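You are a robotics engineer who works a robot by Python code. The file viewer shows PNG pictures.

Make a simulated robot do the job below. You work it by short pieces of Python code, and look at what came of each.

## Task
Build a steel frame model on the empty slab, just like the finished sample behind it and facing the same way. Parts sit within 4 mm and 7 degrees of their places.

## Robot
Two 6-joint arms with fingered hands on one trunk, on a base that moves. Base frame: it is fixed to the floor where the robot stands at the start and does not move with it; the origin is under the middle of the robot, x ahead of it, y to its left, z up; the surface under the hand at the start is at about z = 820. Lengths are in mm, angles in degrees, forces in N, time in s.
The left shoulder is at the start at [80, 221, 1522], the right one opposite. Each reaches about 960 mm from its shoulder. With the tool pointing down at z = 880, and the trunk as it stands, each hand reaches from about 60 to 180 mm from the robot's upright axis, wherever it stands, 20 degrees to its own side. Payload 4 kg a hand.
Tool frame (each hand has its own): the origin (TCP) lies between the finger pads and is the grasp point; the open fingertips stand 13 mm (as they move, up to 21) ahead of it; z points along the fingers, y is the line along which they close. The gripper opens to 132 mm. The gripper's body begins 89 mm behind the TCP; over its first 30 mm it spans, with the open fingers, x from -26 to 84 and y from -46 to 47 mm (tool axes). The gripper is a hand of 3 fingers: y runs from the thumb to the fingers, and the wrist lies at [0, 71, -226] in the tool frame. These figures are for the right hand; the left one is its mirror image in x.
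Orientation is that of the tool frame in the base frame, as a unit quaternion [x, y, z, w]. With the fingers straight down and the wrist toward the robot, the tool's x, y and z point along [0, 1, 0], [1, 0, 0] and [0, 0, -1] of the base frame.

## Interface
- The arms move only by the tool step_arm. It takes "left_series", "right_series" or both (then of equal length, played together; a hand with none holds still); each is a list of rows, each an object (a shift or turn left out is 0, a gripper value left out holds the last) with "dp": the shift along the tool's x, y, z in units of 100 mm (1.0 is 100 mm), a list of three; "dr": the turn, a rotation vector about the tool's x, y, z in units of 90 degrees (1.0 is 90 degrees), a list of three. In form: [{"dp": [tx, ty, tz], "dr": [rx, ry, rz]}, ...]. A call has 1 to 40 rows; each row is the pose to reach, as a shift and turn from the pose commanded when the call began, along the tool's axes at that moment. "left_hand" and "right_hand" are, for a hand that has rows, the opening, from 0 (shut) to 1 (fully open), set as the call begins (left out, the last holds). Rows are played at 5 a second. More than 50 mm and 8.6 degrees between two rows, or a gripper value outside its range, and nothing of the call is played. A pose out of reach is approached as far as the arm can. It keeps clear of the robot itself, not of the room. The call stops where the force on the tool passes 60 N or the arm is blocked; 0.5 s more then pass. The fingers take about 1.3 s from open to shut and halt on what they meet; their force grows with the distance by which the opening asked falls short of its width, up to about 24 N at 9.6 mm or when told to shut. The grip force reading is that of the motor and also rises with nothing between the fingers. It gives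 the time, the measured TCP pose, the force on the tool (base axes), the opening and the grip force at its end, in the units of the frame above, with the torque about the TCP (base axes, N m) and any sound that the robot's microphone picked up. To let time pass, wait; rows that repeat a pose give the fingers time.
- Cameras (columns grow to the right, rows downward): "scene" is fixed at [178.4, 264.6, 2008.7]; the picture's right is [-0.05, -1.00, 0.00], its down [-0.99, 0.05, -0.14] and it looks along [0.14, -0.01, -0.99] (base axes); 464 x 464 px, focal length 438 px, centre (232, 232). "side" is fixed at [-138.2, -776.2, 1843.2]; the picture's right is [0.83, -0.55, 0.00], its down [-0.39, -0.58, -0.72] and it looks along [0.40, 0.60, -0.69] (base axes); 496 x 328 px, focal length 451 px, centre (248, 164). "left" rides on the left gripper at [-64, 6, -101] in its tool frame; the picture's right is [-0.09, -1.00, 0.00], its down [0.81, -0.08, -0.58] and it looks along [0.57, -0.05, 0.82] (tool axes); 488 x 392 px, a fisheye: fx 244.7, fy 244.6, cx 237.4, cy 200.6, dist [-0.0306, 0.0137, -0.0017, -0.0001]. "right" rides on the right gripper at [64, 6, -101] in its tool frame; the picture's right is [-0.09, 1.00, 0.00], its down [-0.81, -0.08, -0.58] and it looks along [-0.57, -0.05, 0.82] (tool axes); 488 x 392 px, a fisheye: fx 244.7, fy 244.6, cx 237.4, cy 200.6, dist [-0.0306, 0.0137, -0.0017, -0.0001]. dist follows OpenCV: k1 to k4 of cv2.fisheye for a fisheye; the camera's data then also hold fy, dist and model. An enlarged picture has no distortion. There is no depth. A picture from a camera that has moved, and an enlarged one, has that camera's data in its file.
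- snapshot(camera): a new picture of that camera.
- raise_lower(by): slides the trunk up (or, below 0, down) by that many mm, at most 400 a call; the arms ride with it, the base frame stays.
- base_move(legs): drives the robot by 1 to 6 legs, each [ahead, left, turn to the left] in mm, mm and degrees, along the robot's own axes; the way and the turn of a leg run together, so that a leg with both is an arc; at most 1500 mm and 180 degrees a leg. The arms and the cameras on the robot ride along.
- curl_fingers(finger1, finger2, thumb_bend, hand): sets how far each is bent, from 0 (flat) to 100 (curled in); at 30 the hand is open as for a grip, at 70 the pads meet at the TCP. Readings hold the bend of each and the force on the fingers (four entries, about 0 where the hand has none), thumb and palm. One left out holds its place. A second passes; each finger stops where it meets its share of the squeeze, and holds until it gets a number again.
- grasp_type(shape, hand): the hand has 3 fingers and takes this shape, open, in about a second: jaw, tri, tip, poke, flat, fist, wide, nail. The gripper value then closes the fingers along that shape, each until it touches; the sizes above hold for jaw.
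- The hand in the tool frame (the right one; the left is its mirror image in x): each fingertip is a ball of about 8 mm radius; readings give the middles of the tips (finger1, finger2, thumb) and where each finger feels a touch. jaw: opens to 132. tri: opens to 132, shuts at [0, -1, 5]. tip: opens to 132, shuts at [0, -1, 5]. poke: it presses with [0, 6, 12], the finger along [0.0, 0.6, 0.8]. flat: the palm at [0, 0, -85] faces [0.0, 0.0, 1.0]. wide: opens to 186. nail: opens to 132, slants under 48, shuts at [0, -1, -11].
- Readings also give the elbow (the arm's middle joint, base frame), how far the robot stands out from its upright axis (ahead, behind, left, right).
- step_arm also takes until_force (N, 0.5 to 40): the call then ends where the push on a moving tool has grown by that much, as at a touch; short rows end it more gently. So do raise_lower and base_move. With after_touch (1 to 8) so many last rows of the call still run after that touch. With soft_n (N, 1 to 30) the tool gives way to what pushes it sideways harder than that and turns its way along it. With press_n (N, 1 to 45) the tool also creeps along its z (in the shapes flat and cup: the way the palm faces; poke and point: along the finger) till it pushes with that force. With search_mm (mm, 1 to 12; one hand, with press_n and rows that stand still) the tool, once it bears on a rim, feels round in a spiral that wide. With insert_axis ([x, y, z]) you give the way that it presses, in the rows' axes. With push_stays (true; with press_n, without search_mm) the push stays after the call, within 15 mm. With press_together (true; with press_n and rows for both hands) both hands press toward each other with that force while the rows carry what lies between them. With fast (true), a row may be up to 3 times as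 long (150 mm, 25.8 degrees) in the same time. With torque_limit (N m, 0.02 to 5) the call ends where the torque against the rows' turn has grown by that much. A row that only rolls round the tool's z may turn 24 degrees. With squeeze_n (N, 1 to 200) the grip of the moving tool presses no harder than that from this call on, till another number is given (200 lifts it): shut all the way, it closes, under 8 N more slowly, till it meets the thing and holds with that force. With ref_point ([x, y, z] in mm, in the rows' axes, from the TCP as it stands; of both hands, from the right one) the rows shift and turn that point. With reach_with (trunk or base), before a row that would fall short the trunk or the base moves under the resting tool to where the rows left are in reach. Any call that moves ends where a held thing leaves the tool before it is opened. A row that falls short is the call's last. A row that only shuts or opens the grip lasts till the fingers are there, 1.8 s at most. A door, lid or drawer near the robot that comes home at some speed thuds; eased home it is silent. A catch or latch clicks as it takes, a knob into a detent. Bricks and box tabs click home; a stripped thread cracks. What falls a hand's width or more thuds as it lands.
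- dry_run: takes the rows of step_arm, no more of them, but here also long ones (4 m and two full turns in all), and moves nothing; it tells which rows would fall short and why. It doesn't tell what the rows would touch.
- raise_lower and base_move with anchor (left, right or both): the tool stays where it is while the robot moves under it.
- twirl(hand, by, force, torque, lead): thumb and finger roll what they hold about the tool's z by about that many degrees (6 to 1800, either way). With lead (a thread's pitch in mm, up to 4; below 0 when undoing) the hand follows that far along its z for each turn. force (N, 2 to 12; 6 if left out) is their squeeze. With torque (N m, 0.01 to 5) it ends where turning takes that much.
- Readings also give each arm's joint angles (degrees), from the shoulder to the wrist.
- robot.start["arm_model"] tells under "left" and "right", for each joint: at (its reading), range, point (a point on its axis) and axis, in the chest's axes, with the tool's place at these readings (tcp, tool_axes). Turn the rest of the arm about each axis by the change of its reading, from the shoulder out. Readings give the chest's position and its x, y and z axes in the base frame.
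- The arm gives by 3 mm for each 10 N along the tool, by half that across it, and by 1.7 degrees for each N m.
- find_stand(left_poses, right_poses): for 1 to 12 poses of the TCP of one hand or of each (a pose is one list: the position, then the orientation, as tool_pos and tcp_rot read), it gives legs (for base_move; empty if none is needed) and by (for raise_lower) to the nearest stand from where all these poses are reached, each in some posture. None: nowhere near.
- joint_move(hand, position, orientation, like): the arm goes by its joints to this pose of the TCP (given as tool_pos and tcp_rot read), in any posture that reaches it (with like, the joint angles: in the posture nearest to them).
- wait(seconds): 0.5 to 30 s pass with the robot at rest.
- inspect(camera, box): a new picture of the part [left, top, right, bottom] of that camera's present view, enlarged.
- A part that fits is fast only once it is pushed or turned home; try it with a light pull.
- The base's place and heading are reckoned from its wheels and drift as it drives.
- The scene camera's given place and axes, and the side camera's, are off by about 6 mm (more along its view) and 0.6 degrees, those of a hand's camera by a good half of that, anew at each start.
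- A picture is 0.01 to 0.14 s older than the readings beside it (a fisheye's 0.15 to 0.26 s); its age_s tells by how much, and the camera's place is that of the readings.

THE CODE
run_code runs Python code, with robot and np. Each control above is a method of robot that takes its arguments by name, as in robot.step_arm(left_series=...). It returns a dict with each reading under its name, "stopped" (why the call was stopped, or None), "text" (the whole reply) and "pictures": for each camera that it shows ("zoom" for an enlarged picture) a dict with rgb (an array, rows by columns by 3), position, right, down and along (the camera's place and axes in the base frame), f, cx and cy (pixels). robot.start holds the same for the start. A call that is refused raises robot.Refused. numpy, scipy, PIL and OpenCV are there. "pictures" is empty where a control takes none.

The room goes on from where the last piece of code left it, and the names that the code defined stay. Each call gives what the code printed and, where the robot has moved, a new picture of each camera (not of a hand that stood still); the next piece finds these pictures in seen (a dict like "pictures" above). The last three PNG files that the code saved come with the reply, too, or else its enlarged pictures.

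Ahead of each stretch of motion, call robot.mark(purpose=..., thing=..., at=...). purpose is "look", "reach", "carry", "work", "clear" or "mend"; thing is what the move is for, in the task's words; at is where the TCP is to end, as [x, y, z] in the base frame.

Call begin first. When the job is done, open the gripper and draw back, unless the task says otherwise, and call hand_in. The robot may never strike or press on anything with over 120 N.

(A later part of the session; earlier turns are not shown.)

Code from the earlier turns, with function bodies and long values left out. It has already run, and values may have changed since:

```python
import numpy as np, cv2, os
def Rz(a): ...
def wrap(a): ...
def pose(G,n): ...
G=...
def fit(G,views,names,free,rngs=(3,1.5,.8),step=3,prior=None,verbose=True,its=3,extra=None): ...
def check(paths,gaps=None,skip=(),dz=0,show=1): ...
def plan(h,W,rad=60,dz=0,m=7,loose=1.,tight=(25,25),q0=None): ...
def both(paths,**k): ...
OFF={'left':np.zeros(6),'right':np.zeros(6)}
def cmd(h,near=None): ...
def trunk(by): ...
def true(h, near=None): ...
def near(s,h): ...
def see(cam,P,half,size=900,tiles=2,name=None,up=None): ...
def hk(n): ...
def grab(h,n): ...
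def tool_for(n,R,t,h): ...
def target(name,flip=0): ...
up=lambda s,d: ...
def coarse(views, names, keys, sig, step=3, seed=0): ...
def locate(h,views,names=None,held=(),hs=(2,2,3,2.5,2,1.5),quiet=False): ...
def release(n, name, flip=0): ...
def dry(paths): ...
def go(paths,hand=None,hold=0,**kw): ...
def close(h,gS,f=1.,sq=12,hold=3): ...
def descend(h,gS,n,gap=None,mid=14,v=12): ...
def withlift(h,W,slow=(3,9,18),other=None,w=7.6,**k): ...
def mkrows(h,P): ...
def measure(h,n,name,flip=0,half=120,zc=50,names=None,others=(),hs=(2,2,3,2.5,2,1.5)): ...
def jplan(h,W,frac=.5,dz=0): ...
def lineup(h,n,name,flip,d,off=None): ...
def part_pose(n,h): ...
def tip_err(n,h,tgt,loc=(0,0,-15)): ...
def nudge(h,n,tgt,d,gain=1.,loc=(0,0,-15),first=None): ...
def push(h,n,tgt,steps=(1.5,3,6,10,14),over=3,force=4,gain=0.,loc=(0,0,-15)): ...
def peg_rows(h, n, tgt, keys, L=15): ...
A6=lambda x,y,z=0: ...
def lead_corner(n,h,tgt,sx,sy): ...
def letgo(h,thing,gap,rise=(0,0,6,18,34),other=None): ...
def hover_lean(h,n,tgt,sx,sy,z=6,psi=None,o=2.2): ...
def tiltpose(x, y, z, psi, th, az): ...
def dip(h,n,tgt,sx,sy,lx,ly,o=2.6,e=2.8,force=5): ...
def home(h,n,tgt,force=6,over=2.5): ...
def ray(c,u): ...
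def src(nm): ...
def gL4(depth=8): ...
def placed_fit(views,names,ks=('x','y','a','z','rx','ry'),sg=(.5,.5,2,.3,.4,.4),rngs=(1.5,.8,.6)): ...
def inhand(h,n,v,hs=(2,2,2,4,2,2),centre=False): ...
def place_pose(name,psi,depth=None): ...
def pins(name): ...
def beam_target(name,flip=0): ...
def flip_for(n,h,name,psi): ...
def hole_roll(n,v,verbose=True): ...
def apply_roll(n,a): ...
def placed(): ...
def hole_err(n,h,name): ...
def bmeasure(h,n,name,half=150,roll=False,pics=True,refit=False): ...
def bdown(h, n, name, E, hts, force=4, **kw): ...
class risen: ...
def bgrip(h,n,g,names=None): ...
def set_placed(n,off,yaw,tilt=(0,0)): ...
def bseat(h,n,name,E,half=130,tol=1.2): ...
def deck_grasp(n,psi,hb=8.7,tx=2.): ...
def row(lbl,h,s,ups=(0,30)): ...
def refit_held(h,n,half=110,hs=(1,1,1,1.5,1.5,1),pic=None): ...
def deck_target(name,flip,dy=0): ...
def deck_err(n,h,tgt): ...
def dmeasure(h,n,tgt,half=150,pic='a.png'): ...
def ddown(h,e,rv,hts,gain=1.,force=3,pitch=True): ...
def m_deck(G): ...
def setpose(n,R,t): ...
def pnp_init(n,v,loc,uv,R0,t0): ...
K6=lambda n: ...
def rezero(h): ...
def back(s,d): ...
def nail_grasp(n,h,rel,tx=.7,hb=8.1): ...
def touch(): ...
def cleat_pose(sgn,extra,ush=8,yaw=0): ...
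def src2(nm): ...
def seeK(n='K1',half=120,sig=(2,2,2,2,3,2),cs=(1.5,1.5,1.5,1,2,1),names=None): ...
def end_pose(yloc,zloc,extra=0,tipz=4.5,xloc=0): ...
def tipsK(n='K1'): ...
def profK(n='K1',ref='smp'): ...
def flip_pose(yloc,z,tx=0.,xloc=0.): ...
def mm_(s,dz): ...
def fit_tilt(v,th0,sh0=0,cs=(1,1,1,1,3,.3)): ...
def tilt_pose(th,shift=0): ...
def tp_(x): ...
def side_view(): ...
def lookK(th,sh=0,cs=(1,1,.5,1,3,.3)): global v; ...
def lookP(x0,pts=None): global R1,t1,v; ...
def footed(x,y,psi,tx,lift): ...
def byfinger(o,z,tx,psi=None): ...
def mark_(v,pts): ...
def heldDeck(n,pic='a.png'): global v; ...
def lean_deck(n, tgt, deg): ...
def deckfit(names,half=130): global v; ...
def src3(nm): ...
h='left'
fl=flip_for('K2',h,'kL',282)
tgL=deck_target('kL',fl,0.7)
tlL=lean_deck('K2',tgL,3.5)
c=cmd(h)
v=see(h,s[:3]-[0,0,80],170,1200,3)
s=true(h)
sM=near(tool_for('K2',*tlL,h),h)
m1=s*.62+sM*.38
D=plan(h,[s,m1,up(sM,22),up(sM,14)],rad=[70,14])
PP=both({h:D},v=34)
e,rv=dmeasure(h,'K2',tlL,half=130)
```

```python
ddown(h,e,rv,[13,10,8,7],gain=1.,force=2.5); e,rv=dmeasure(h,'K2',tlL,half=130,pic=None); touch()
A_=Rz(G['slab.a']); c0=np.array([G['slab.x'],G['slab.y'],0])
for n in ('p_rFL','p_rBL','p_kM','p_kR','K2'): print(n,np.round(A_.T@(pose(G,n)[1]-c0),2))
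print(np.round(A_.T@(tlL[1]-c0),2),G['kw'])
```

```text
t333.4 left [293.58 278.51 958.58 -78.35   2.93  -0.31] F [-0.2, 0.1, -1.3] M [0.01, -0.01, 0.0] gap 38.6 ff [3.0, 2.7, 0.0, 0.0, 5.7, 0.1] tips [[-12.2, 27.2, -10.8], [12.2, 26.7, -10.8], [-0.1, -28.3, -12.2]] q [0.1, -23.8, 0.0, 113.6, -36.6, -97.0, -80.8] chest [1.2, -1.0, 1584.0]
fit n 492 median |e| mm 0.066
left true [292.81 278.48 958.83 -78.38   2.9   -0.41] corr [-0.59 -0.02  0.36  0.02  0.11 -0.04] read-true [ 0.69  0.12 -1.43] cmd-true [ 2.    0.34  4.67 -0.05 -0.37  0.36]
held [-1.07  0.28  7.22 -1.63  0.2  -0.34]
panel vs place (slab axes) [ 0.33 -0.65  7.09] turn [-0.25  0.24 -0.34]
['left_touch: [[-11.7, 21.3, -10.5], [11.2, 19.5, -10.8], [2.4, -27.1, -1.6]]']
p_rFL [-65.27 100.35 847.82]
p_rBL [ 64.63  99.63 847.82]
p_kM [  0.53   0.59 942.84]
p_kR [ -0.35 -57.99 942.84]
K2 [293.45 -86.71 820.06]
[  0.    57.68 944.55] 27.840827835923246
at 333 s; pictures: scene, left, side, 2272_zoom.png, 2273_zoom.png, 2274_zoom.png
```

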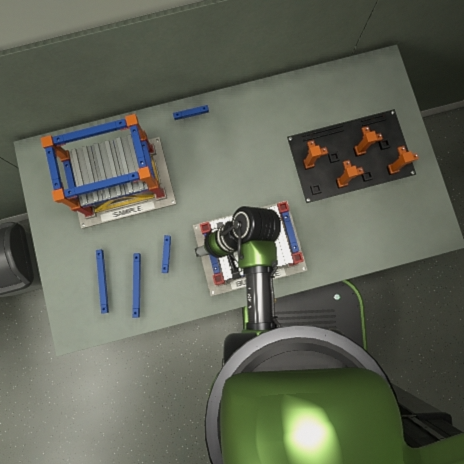

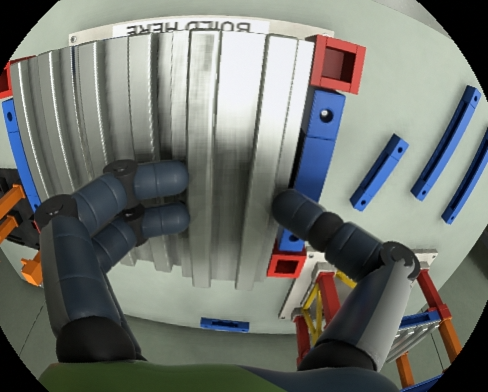

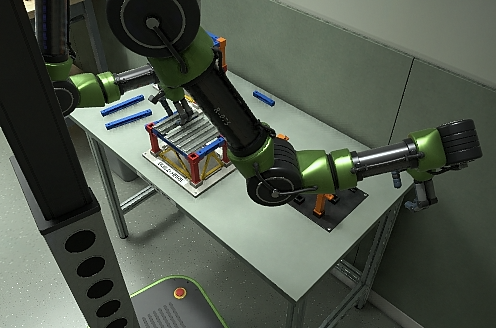

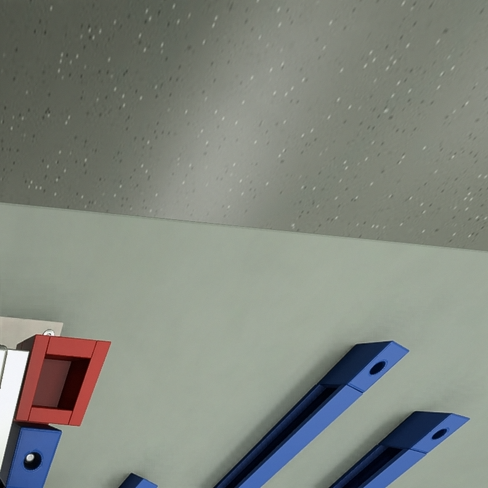

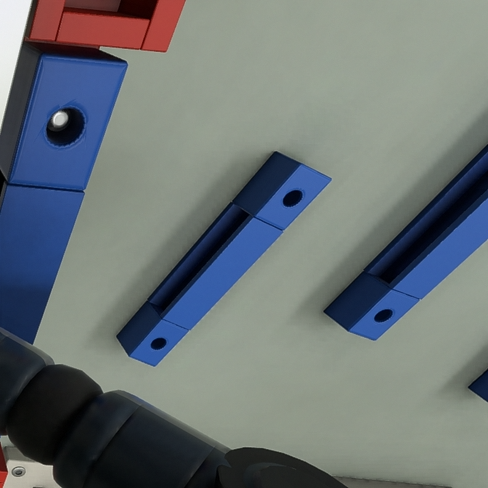

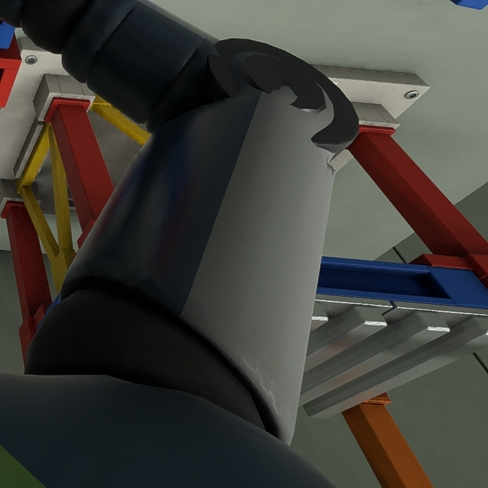

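```python
ddown(h,e,rv,[5,3,1.5,.6,0],gain=.9,force=2.5); e,rv=dmeasure(h,'K2',tlL,half=130); touch()
```

```text
t335.1 left [292.44 279.93 951.08 -77.9    2.83  -0.13] F [-0.1, 0.5, -1.5] M [-0.03, -0.01, 0.02] gap 38.6 ff [2.9, 3.4, 0.0, 0.0, 6.1, 0.0] tips [[-12.2, 27.2, -10.8], [12.2, 26.7, -10.8], [-0.1, -28.3, -12.2]] q [0.3, -23.8, 0.0, 112.5, -36.5, -96.0, -80.0] chest [1.4, -0.7, 1584.0]
  >> stopped in row 5 (left hand): the force on the tool changed by as much as was asked; the commanded pose now lies on the row's line, as far along as the tool got []
fit n 538 median |e| mm 0.094
left true [292.94 279.46 952.16 -78.03   2.94  -0.14] corr [ 0.45 -0.16  1.09 -0.1  -0.01 -0.12] read-true [-0.44  1.24 -0.56] cmd-true [ 1.45 -0.13  4.67 -0.09 -0.41  0.08]
held [-1.09  0.27  7.14 -1.61  0.04 -0.3 ]
panel vs place (slab axes) [0.7  0.28 0.5 ] turn [-0.26  0.13 -0.03]
['left_touch: [[-11.8, 21.3, -11.5], [10.8, 21.6, -10.1], [2.0, -26.4, -2.3]]']
at 335 s; pictures: scene, left, side, a.png
```

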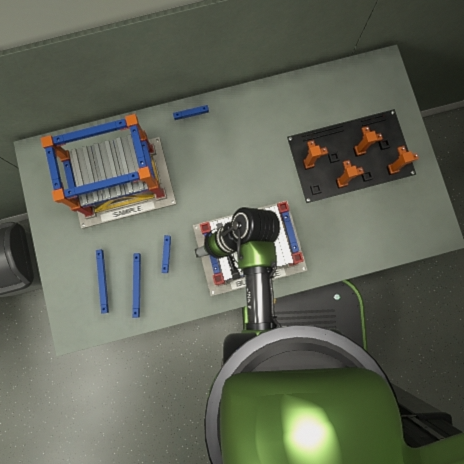

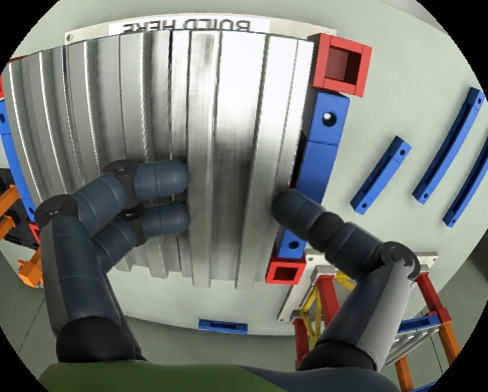

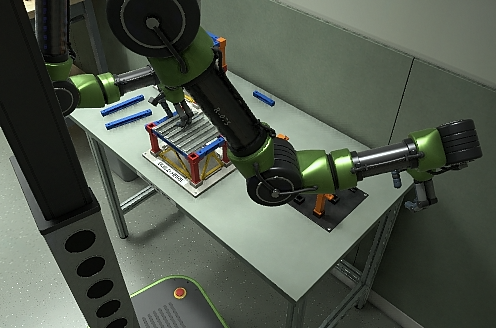

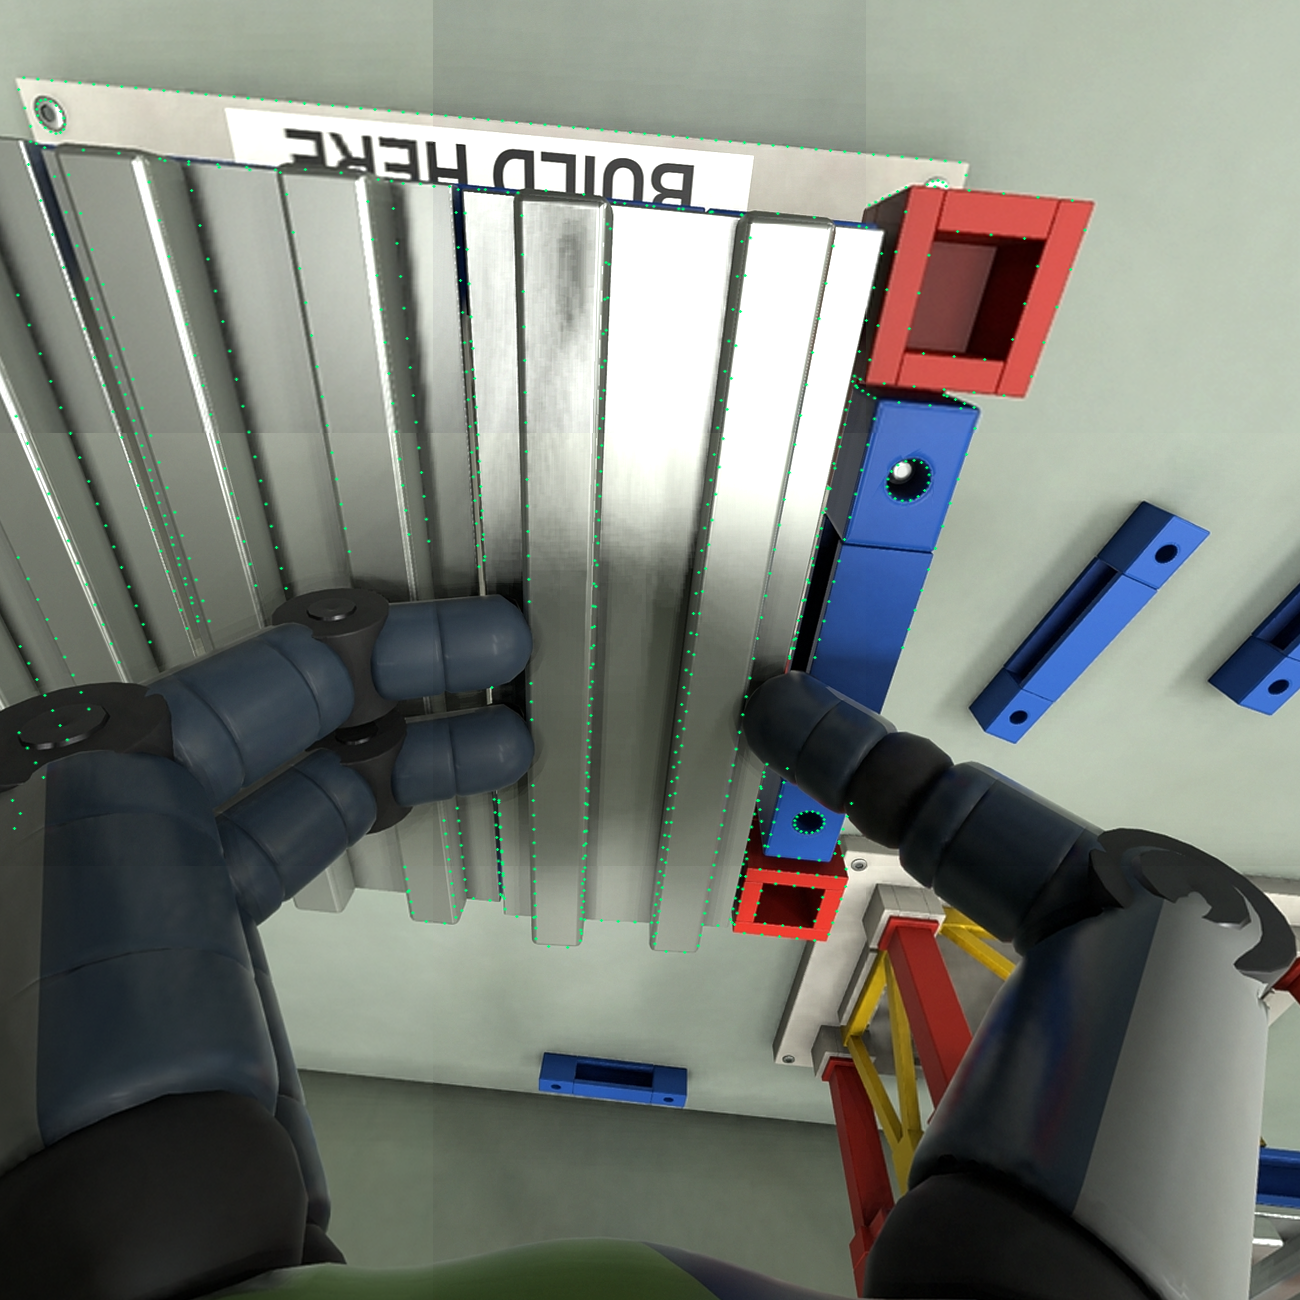

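```python
c=cmd(h); P=np.array([up(c,d) for d in(0,0.5,4,12,22,34)]); robot.mark(purpose='clear',thing='left deck panel',at=[float(x) for x in (P[-1]-OFF[h])[:3]])
go({h:P},hand={h:42/132}); release('K2','kL',fl); touch()
deckfit(['p_kL','p_kM','p_kR'])
```

```text
t337.2 left [293.11 279.45 985.77 -77.93   2.89  -0.05] F [0.1, 0.0, -0.3] M [0.02, 0.02, 0.01] gap 41.9 ff [0.0, 0.0, 0.0, 0.0, 0.1, 0.0] tips [[-11.6, 28.0, -11.4], [11.8, 28.3, -11.4], [0.6, -29.7, -11.2]] q [0.2, -24.3, 0.0, 118.4, -37.0, -100.5, -83.1] chest [1.2, -1.0, 1584.0]
[]
fit n 745 median |e| mm 0.114
left true [292.58 278.25 985.46 -78.07   2.66  -0.17] corr [-0.27 -1.39 -0.18  0.19  0.17 -0.14] read-true [ 0.12 -0.05  0.14] cmd-true [ 1.82  1.08  5.36 -0.05 -0.14  0.12]
p_kL [ 0.89  1.19 -0.08] [ 0.02 -1.4  -0.21]
p_kM [ 0.06 -0.08 -0.45] [ 0.39 -0.93 -0.72]
p_kR [-0.69 -1.72 -1.77] [ 0.05 -0.87  0.04]
at 337 s; pictures: scene, left, side, a.png
```

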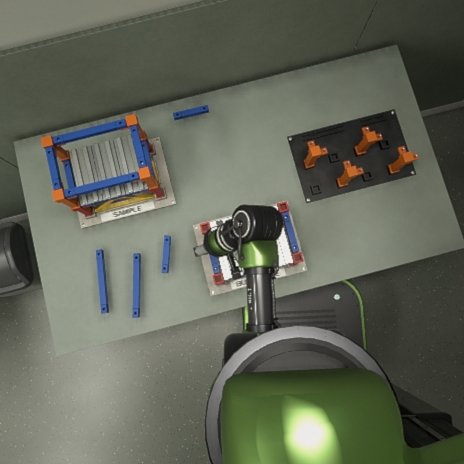

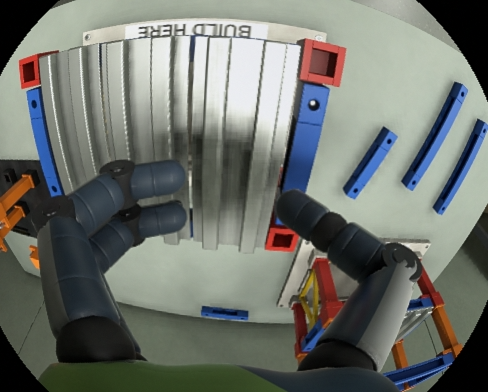

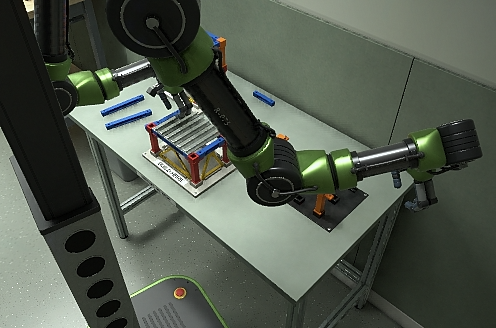

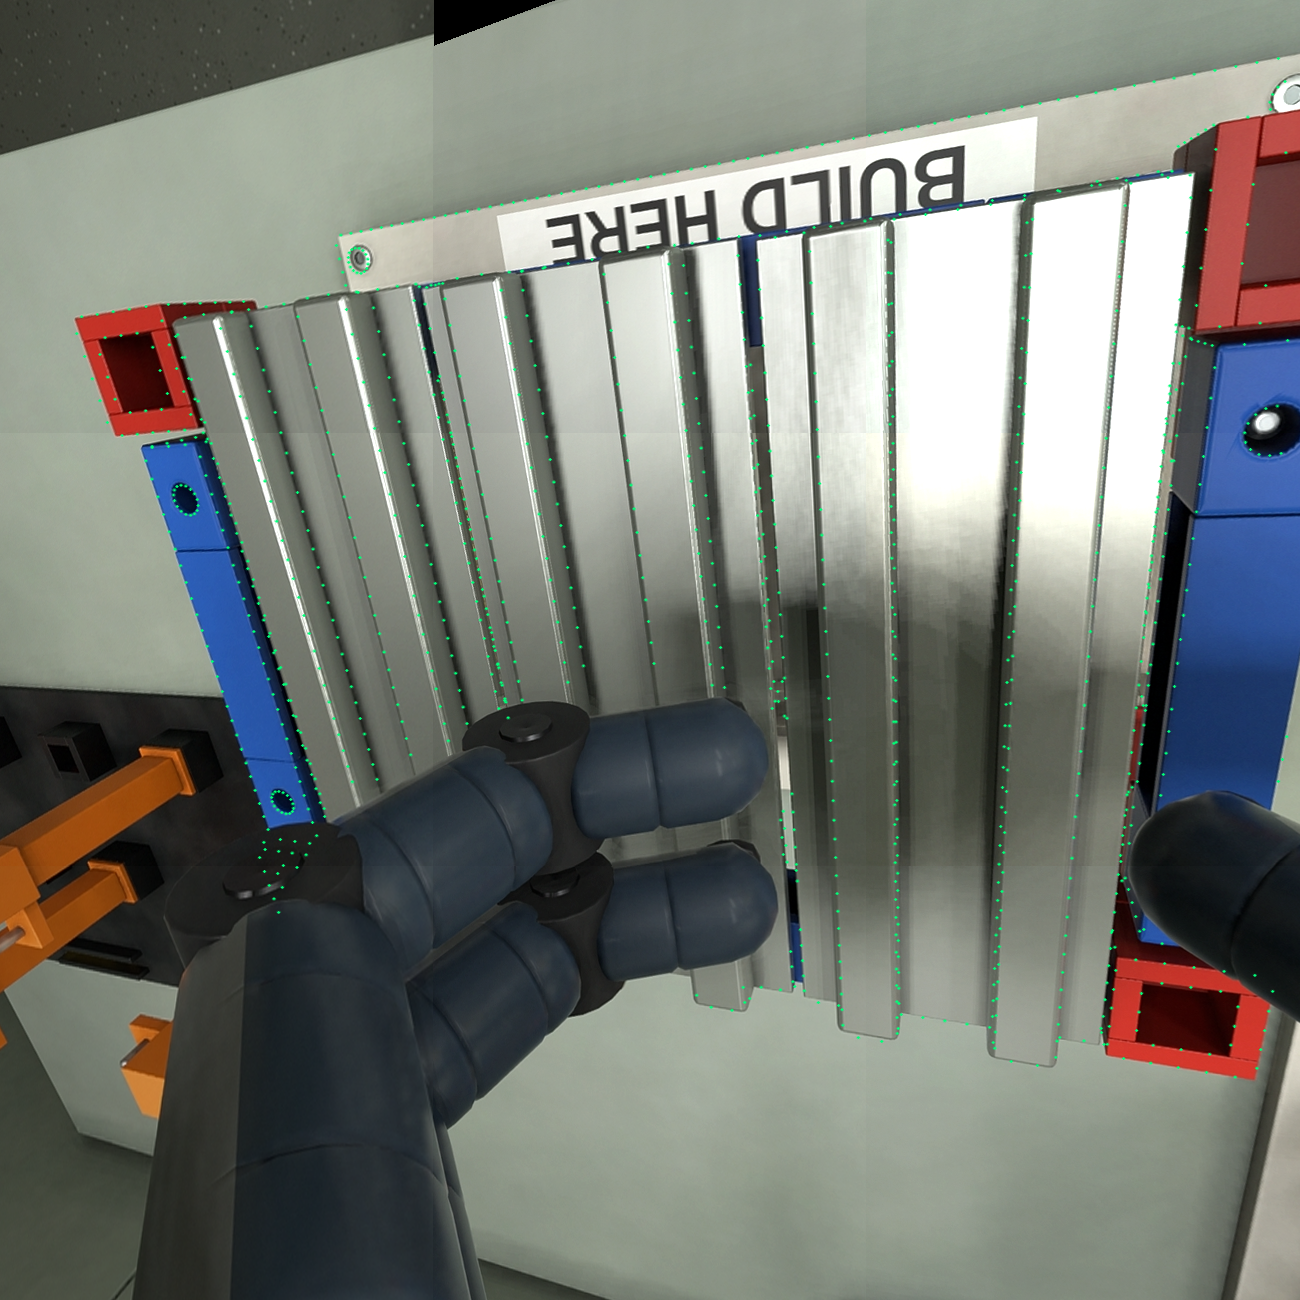

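```python
for n in('p_kL','p_kM','p_kR'):
    G[n+'.rx']=G[n+'.ry']=0.; G[n+'.z']=0.
    ks=[n+'.x',n+'.y',n+'.a']; coarse([v],[n],ks,(.5,.5,.4),step=2); fit(G,[v],[n],ks,rngs=(1,.6,.5),step=1.5,verbose=False)
    print(n,np.round(Rz(G['slab.a']).T@(pose(G,n)[1]-target(n[2:])[1]),2),round(wrap(2*(G[n+'.a']-G['slab.a']))/2,2))
for nm in ('letgo','home','dip','measure','hover_lean','lead_corner','grip','tiltpose','withlift','descend','close'):
    src2(nm)
import subprocess
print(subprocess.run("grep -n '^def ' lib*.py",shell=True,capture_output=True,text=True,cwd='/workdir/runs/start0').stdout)
```

```text
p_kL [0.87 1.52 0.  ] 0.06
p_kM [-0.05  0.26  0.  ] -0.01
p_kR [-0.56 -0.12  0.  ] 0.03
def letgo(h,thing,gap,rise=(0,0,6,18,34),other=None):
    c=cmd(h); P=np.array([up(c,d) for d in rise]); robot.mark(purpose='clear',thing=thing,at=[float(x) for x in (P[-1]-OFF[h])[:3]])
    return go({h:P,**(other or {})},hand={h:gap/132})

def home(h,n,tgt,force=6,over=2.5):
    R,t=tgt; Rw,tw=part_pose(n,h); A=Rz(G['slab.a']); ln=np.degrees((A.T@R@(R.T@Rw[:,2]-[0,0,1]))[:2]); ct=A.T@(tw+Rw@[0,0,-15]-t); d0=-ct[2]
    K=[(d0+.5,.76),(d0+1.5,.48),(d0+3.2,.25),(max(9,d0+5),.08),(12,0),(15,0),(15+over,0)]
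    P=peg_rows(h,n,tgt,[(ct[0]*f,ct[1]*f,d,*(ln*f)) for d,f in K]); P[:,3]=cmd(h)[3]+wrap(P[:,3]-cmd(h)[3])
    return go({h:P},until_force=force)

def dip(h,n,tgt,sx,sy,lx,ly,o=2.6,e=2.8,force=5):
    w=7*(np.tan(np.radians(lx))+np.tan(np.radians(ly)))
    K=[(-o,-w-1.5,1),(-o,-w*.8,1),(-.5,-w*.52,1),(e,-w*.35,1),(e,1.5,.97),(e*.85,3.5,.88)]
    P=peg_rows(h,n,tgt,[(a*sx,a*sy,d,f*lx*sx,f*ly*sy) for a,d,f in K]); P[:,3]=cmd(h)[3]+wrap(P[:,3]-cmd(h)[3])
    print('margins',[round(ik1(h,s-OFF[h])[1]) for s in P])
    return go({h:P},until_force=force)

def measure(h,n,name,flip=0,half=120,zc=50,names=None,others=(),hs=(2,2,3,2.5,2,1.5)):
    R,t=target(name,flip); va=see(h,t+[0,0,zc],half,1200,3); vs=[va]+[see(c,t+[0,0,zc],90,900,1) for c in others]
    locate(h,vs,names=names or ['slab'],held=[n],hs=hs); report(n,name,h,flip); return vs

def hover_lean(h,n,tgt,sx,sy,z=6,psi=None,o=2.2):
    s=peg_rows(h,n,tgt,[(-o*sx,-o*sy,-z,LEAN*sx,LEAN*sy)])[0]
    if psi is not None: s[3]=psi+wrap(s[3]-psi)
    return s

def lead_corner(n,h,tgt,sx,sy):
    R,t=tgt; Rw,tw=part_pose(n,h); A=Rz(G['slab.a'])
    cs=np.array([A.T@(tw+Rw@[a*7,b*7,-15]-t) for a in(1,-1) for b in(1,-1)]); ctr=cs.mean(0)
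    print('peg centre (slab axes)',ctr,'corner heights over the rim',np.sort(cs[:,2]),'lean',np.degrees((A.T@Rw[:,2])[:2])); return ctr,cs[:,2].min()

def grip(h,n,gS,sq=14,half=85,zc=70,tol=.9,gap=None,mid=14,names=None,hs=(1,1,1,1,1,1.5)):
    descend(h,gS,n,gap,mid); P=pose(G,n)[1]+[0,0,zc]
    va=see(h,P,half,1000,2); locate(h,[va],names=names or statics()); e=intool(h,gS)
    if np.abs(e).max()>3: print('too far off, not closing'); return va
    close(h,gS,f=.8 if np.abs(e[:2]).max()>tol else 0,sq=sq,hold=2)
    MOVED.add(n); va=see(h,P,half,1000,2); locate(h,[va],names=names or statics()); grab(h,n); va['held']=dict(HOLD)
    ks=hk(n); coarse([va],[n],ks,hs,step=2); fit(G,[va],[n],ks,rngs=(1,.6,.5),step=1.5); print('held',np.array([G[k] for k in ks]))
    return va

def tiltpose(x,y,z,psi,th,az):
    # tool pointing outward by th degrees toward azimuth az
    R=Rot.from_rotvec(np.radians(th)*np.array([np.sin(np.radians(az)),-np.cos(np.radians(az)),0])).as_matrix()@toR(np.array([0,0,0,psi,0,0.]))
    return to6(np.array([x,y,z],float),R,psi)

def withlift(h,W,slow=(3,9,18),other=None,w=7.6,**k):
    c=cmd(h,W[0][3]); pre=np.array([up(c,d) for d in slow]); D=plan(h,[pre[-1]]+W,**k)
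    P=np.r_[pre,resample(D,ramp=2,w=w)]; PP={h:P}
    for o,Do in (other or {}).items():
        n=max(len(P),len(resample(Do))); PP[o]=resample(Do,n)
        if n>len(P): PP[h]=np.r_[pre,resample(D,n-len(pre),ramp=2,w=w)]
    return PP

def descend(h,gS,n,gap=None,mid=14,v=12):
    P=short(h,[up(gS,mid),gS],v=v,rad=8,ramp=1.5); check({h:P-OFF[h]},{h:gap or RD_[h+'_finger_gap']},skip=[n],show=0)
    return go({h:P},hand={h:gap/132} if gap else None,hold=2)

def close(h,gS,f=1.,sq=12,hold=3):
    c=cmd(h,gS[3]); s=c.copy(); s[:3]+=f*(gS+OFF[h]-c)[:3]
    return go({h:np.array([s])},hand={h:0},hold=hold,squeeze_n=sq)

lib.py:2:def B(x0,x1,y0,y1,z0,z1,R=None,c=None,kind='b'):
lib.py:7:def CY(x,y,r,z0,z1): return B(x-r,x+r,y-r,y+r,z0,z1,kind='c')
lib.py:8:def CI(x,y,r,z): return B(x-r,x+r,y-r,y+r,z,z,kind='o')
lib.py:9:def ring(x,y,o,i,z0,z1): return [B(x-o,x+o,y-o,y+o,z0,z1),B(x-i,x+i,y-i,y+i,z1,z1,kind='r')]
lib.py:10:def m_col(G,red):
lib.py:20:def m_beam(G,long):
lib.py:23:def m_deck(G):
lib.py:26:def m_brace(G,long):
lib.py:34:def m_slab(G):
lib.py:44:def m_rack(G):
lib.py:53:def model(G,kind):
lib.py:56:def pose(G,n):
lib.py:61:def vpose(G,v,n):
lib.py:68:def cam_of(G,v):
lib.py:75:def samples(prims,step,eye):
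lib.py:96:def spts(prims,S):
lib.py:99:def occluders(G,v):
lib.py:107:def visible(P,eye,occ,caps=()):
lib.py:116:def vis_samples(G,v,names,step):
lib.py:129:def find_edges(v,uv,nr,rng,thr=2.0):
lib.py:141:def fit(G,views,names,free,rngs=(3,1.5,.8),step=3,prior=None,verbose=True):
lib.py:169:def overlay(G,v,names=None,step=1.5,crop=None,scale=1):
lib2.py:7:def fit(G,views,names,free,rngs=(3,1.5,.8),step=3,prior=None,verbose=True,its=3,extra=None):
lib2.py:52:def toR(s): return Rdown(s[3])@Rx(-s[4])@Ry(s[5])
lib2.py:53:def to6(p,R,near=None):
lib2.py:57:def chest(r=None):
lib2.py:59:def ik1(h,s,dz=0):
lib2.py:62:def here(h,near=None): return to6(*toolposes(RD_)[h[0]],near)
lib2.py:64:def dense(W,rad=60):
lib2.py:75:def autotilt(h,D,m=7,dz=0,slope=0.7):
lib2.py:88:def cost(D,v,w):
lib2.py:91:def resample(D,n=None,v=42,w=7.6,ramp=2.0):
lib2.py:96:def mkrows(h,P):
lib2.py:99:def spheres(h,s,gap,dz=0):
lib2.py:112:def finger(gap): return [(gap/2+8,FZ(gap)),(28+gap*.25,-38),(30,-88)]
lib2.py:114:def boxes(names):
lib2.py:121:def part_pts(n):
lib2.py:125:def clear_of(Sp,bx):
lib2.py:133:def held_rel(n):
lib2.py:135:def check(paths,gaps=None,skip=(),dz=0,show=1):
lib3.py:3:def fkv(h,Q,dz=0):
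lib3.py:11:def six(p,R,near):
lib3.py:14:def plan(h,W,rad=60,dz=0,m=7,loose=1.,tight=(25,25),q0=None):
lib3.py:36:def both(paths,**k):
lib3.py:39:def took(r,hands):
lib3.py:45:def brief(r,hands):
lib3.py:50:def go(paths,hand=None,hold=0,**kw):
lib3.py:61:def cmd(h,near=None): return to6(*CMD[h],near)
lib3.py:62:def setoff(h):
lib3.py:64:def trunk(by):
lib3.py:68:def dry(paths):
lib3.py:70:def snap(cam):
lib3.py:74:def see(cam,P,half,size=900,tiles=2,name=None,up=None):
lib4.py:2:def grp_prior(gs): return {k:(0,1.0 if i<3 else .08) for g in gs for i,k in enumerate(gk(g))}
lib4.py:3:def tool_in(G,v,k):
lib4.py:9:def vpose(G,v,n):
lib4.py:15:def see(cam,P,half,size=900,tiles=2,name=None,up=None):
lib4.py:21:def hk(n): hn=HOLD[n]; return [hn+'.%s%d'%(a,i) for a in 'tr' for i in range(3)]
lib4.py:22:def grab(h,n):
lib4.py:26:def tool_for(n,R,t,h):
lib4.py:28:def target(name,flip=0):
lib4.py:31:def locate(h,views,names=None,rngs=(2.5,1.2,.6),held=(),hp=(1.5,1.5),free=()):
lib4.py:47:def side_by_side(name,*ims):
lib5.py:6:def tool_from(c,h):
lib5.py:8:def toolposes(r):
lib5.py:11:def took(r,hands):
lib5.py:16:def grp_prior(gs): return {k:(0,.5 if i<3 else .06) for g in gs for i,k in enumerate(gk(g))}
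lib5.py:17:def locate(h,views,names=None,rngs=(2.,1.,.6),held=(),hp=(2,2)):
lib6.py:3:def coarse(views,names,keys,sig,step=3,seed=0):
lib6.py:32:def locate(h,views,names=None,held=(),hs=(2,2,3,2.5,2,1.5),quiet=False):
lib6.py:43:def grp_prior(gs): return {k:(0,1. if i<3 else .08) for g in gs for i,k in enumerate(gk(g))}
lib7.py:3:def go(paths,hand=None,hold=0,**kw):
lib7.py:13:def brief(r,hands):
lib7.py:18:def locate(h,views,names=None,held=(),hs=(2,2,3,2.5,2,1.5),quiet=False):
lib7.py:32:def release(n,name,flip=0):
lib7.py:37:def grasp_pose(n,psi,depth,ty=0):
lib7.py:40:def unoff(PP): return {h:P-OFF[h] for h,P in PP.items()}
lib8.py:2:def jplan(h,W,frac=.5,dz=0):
at 337 s; pictures: none, as the robot has not moved
```

```python
d_='/workdir/runs/start0/'
L=open(d_+'lib.py').read().split('\n'); print('\n'.join(L[9:26])); print('\n'.join(L[52:61]))
L=open(d_+'lib2.py').read().split('\n'); print('\n'.join(L[50:170]))
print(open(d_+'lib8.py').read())
```

```text
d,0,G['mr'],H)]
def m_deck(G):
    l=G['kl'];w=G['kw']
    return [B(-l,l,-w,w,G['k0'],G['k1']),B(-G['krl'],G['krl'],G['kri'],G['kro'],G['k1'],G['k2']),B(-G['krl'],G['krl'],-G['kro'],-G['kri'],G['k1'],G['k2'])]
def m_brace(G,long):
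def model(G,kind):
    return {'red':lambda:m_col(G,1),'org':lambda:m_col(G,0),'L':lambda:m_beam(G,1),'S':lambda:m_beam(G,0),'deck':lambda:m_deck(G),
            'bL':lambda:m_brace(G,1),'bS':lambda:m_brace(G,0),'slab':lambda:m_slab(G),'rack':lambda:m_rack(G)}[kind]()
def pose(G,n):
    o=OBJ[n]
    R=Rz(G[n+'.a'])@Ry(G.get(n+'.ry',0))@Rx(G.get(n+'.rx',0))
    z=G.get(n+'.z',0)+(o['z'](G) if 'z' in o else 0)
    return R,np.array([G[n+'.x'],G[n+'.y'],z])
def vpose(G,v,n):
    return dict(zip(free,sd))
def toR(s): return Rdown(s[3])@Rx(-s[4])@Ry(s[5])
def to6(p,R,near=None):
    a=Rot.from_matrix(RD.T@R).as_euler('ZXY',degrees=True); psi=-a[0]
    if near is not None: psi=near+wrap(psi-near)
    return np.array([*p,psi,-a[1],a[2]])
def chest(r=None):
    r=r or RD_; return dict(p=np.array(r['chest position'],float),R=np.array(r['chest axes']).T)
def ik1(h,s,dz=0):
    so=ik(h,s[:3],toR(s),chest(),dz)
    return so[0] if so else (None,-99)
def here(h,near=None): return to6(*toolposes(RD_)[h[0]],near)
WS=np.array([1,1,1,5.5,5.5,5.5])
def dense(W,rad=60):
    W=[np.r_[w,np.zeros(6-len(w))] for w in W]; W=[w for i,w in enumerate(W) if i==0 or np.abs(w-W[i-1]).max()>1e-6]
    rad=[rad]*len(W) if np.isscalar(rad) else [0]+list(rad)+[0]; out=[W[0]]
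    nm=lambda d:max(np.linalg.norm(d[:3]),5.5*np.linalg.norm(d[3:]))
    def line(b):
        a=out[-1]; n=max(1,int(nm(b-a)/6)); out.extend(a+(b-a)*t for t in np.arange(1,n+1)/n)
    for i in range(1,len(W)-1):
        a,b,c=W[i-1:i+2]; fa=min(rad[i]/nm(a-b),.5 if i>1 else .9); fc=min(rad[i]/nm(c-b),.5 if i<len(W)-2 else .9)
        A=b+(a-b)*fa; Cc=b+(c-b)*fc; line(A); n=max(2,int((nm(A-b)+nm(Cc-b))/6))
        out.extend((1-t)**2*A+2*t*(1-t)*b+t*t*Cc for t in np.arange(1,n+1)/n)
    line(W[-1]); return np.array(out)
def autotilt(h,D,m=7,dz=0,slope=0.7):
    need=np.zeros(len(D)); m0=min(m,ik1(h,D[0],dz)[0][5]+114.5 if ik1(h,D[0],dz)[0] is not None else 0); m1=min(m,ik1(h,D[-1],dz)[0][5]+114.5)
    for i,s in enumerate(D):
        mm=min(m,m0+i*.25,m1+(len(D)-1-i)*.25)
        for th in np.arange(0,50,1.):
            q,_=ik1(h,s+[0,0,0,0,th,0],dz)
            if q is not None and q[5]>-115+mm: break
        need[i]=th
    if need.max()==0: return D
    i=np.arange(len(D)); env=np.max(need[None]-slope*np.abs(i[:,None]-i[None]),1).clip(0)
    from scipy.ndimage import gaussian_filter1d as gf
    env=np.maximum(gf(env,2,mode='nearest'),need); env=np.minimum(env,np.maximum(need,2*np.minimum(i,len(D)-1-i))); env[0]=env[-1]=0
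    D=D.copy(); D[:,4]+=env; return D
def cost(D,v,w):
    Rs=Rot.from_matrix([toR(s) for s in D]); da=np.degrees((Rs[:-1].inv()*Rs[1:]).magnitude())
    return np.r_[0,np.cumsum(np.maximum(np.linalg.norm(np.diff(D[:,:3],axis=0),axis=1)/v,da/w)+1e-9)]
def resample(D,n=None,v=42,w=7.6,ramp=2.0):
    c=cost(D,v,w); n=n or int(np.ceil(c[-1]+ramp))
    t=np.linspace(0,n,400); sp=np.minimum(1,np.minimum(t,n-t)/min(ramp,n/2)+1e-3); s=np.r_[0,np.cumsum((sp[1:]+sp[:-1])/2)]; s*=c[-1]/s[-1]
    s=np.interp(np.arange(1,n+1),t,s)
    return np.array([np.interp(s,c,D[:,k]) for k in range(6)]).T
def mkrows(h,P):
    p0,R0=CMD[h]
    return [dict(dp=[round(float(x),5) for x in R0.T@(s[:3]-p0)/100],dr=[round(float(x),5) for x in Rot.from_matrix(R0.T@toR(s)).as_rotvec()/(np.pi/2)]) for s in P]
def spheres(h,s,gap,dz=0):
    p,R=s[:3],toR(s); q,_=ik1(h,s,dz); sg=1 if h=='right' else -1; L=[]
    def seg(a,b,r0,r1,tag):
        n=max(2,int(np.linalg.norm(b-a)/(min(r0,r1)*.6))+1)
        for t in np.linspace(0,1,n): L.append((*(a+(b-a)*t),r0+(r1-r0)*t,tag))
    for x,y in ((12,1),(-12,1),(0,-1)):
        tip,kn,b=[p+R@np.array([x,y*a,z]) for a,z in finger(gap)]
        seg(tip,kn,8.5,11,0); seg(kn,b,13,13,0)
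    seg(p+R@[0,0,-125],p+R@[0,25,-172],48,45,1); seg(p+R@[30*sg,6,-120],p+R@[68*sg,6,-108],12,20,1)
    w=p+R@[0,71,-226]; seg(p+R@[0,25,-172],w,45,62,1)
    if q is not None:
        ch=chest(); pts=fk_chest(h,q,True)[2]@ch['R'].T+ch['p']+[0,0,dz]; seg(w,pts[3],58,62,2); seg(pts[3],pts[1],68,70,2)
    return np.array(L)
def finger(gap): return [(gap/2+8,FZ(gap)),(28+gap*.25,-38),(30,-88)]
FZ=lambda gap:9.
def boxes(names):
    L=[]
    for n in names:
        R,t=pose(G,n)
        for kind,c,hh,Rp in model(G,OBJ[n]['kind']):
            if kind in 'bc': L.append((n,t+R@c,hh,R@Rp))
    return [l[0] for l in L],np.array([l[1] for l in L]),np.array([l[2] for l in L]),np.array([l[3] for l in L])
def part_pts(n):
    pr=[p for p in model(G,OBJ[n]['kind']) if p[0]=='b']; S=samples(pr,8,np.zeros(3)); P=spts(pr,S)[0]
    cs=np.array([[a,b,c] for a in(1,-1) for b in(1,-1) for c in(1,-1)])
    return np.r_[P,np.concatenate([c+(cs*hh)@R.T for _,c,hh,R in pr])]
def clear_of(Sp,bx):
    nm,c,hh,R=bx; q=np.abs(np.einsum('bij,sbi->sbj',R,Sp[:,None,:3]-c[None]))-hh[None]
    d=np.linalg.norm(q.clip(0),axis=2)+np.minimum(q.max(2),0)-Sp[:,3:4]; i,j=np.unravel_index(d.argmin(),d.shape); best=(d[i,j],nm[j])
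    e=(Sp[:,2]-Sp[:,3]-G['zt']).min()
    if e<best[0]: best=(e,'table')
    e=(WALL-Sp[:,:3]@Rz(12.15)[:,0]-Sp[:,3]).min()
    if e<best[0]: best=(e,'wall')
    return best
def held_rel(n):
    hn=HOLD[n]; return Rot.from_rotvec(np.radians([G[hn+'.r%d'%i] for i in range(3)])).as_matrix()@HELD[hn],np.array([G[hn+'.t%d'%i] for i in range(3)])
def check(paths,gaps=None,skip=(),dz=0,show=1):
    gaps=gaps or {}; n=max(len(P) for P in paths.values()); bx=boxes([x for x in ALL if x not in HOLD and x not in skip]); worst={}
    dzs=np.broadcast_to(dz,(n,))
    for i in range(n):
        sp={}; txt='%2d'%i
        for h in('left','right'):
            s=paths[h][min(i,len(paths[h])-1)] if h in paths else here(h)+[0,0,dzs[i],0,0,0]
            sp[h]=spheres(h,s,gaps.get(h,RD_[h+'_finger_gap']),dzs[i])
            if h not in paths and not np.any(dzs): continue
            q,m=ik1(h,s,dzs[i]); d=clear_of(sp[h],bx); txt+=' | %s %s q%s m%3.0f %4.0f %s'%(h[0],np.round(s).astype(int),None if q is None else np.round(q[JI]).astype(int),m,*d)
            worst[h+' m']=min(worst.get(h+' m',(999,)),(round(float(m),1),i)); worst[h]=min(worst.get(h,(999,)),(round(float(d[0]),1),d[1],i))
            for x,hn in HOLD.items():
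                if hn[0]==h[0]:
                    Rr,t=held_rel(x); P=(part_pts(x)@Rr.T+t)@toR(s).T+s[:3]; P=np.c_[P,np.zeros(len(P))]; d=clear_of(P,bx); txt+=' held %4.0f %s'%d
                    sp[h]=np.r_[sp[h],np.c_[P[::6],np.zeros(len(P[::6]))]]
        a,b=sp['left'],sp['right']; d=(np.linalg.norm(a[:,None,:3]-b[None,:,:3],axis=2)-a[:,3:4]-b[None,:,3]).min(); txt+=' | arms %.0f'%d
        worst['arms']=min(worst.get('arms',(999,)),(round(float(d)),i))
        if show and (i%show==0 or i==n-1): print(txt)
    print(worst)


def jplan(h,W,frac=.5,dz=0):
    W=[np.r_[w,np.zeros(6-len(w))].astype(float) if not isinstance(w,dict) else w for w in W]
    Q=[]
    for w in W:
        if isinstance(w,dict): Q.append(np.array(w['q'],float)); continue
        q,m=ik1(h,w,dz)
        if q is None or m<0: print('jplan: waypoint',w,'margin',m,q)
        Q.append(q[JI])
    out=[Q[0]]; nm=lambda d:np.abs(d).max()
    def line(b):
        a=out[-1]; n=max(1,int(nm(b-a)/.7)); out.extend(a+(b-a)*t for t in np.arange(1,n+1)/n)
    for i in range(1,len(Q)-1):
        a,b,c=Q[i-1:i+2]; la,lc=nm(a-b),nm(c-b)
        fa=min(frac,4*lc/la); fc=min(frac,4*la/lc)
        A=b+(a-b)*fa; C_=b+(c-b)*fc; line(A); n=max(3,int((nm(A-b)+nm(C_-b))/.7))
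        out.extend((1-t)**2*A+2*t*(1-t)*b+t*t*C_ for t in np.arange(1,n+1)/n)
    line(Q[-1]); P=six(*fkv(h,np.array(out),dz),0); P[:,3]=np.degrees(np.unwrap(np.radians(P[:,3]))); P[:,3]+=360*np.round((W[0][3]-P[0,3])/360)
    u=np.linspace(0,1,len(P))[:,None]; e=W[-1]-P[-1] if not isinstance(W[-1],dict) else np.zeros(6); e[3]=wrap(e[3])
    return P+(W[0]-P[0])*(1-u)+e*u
at 337 s; pictures: none, as the robot has not moved
```

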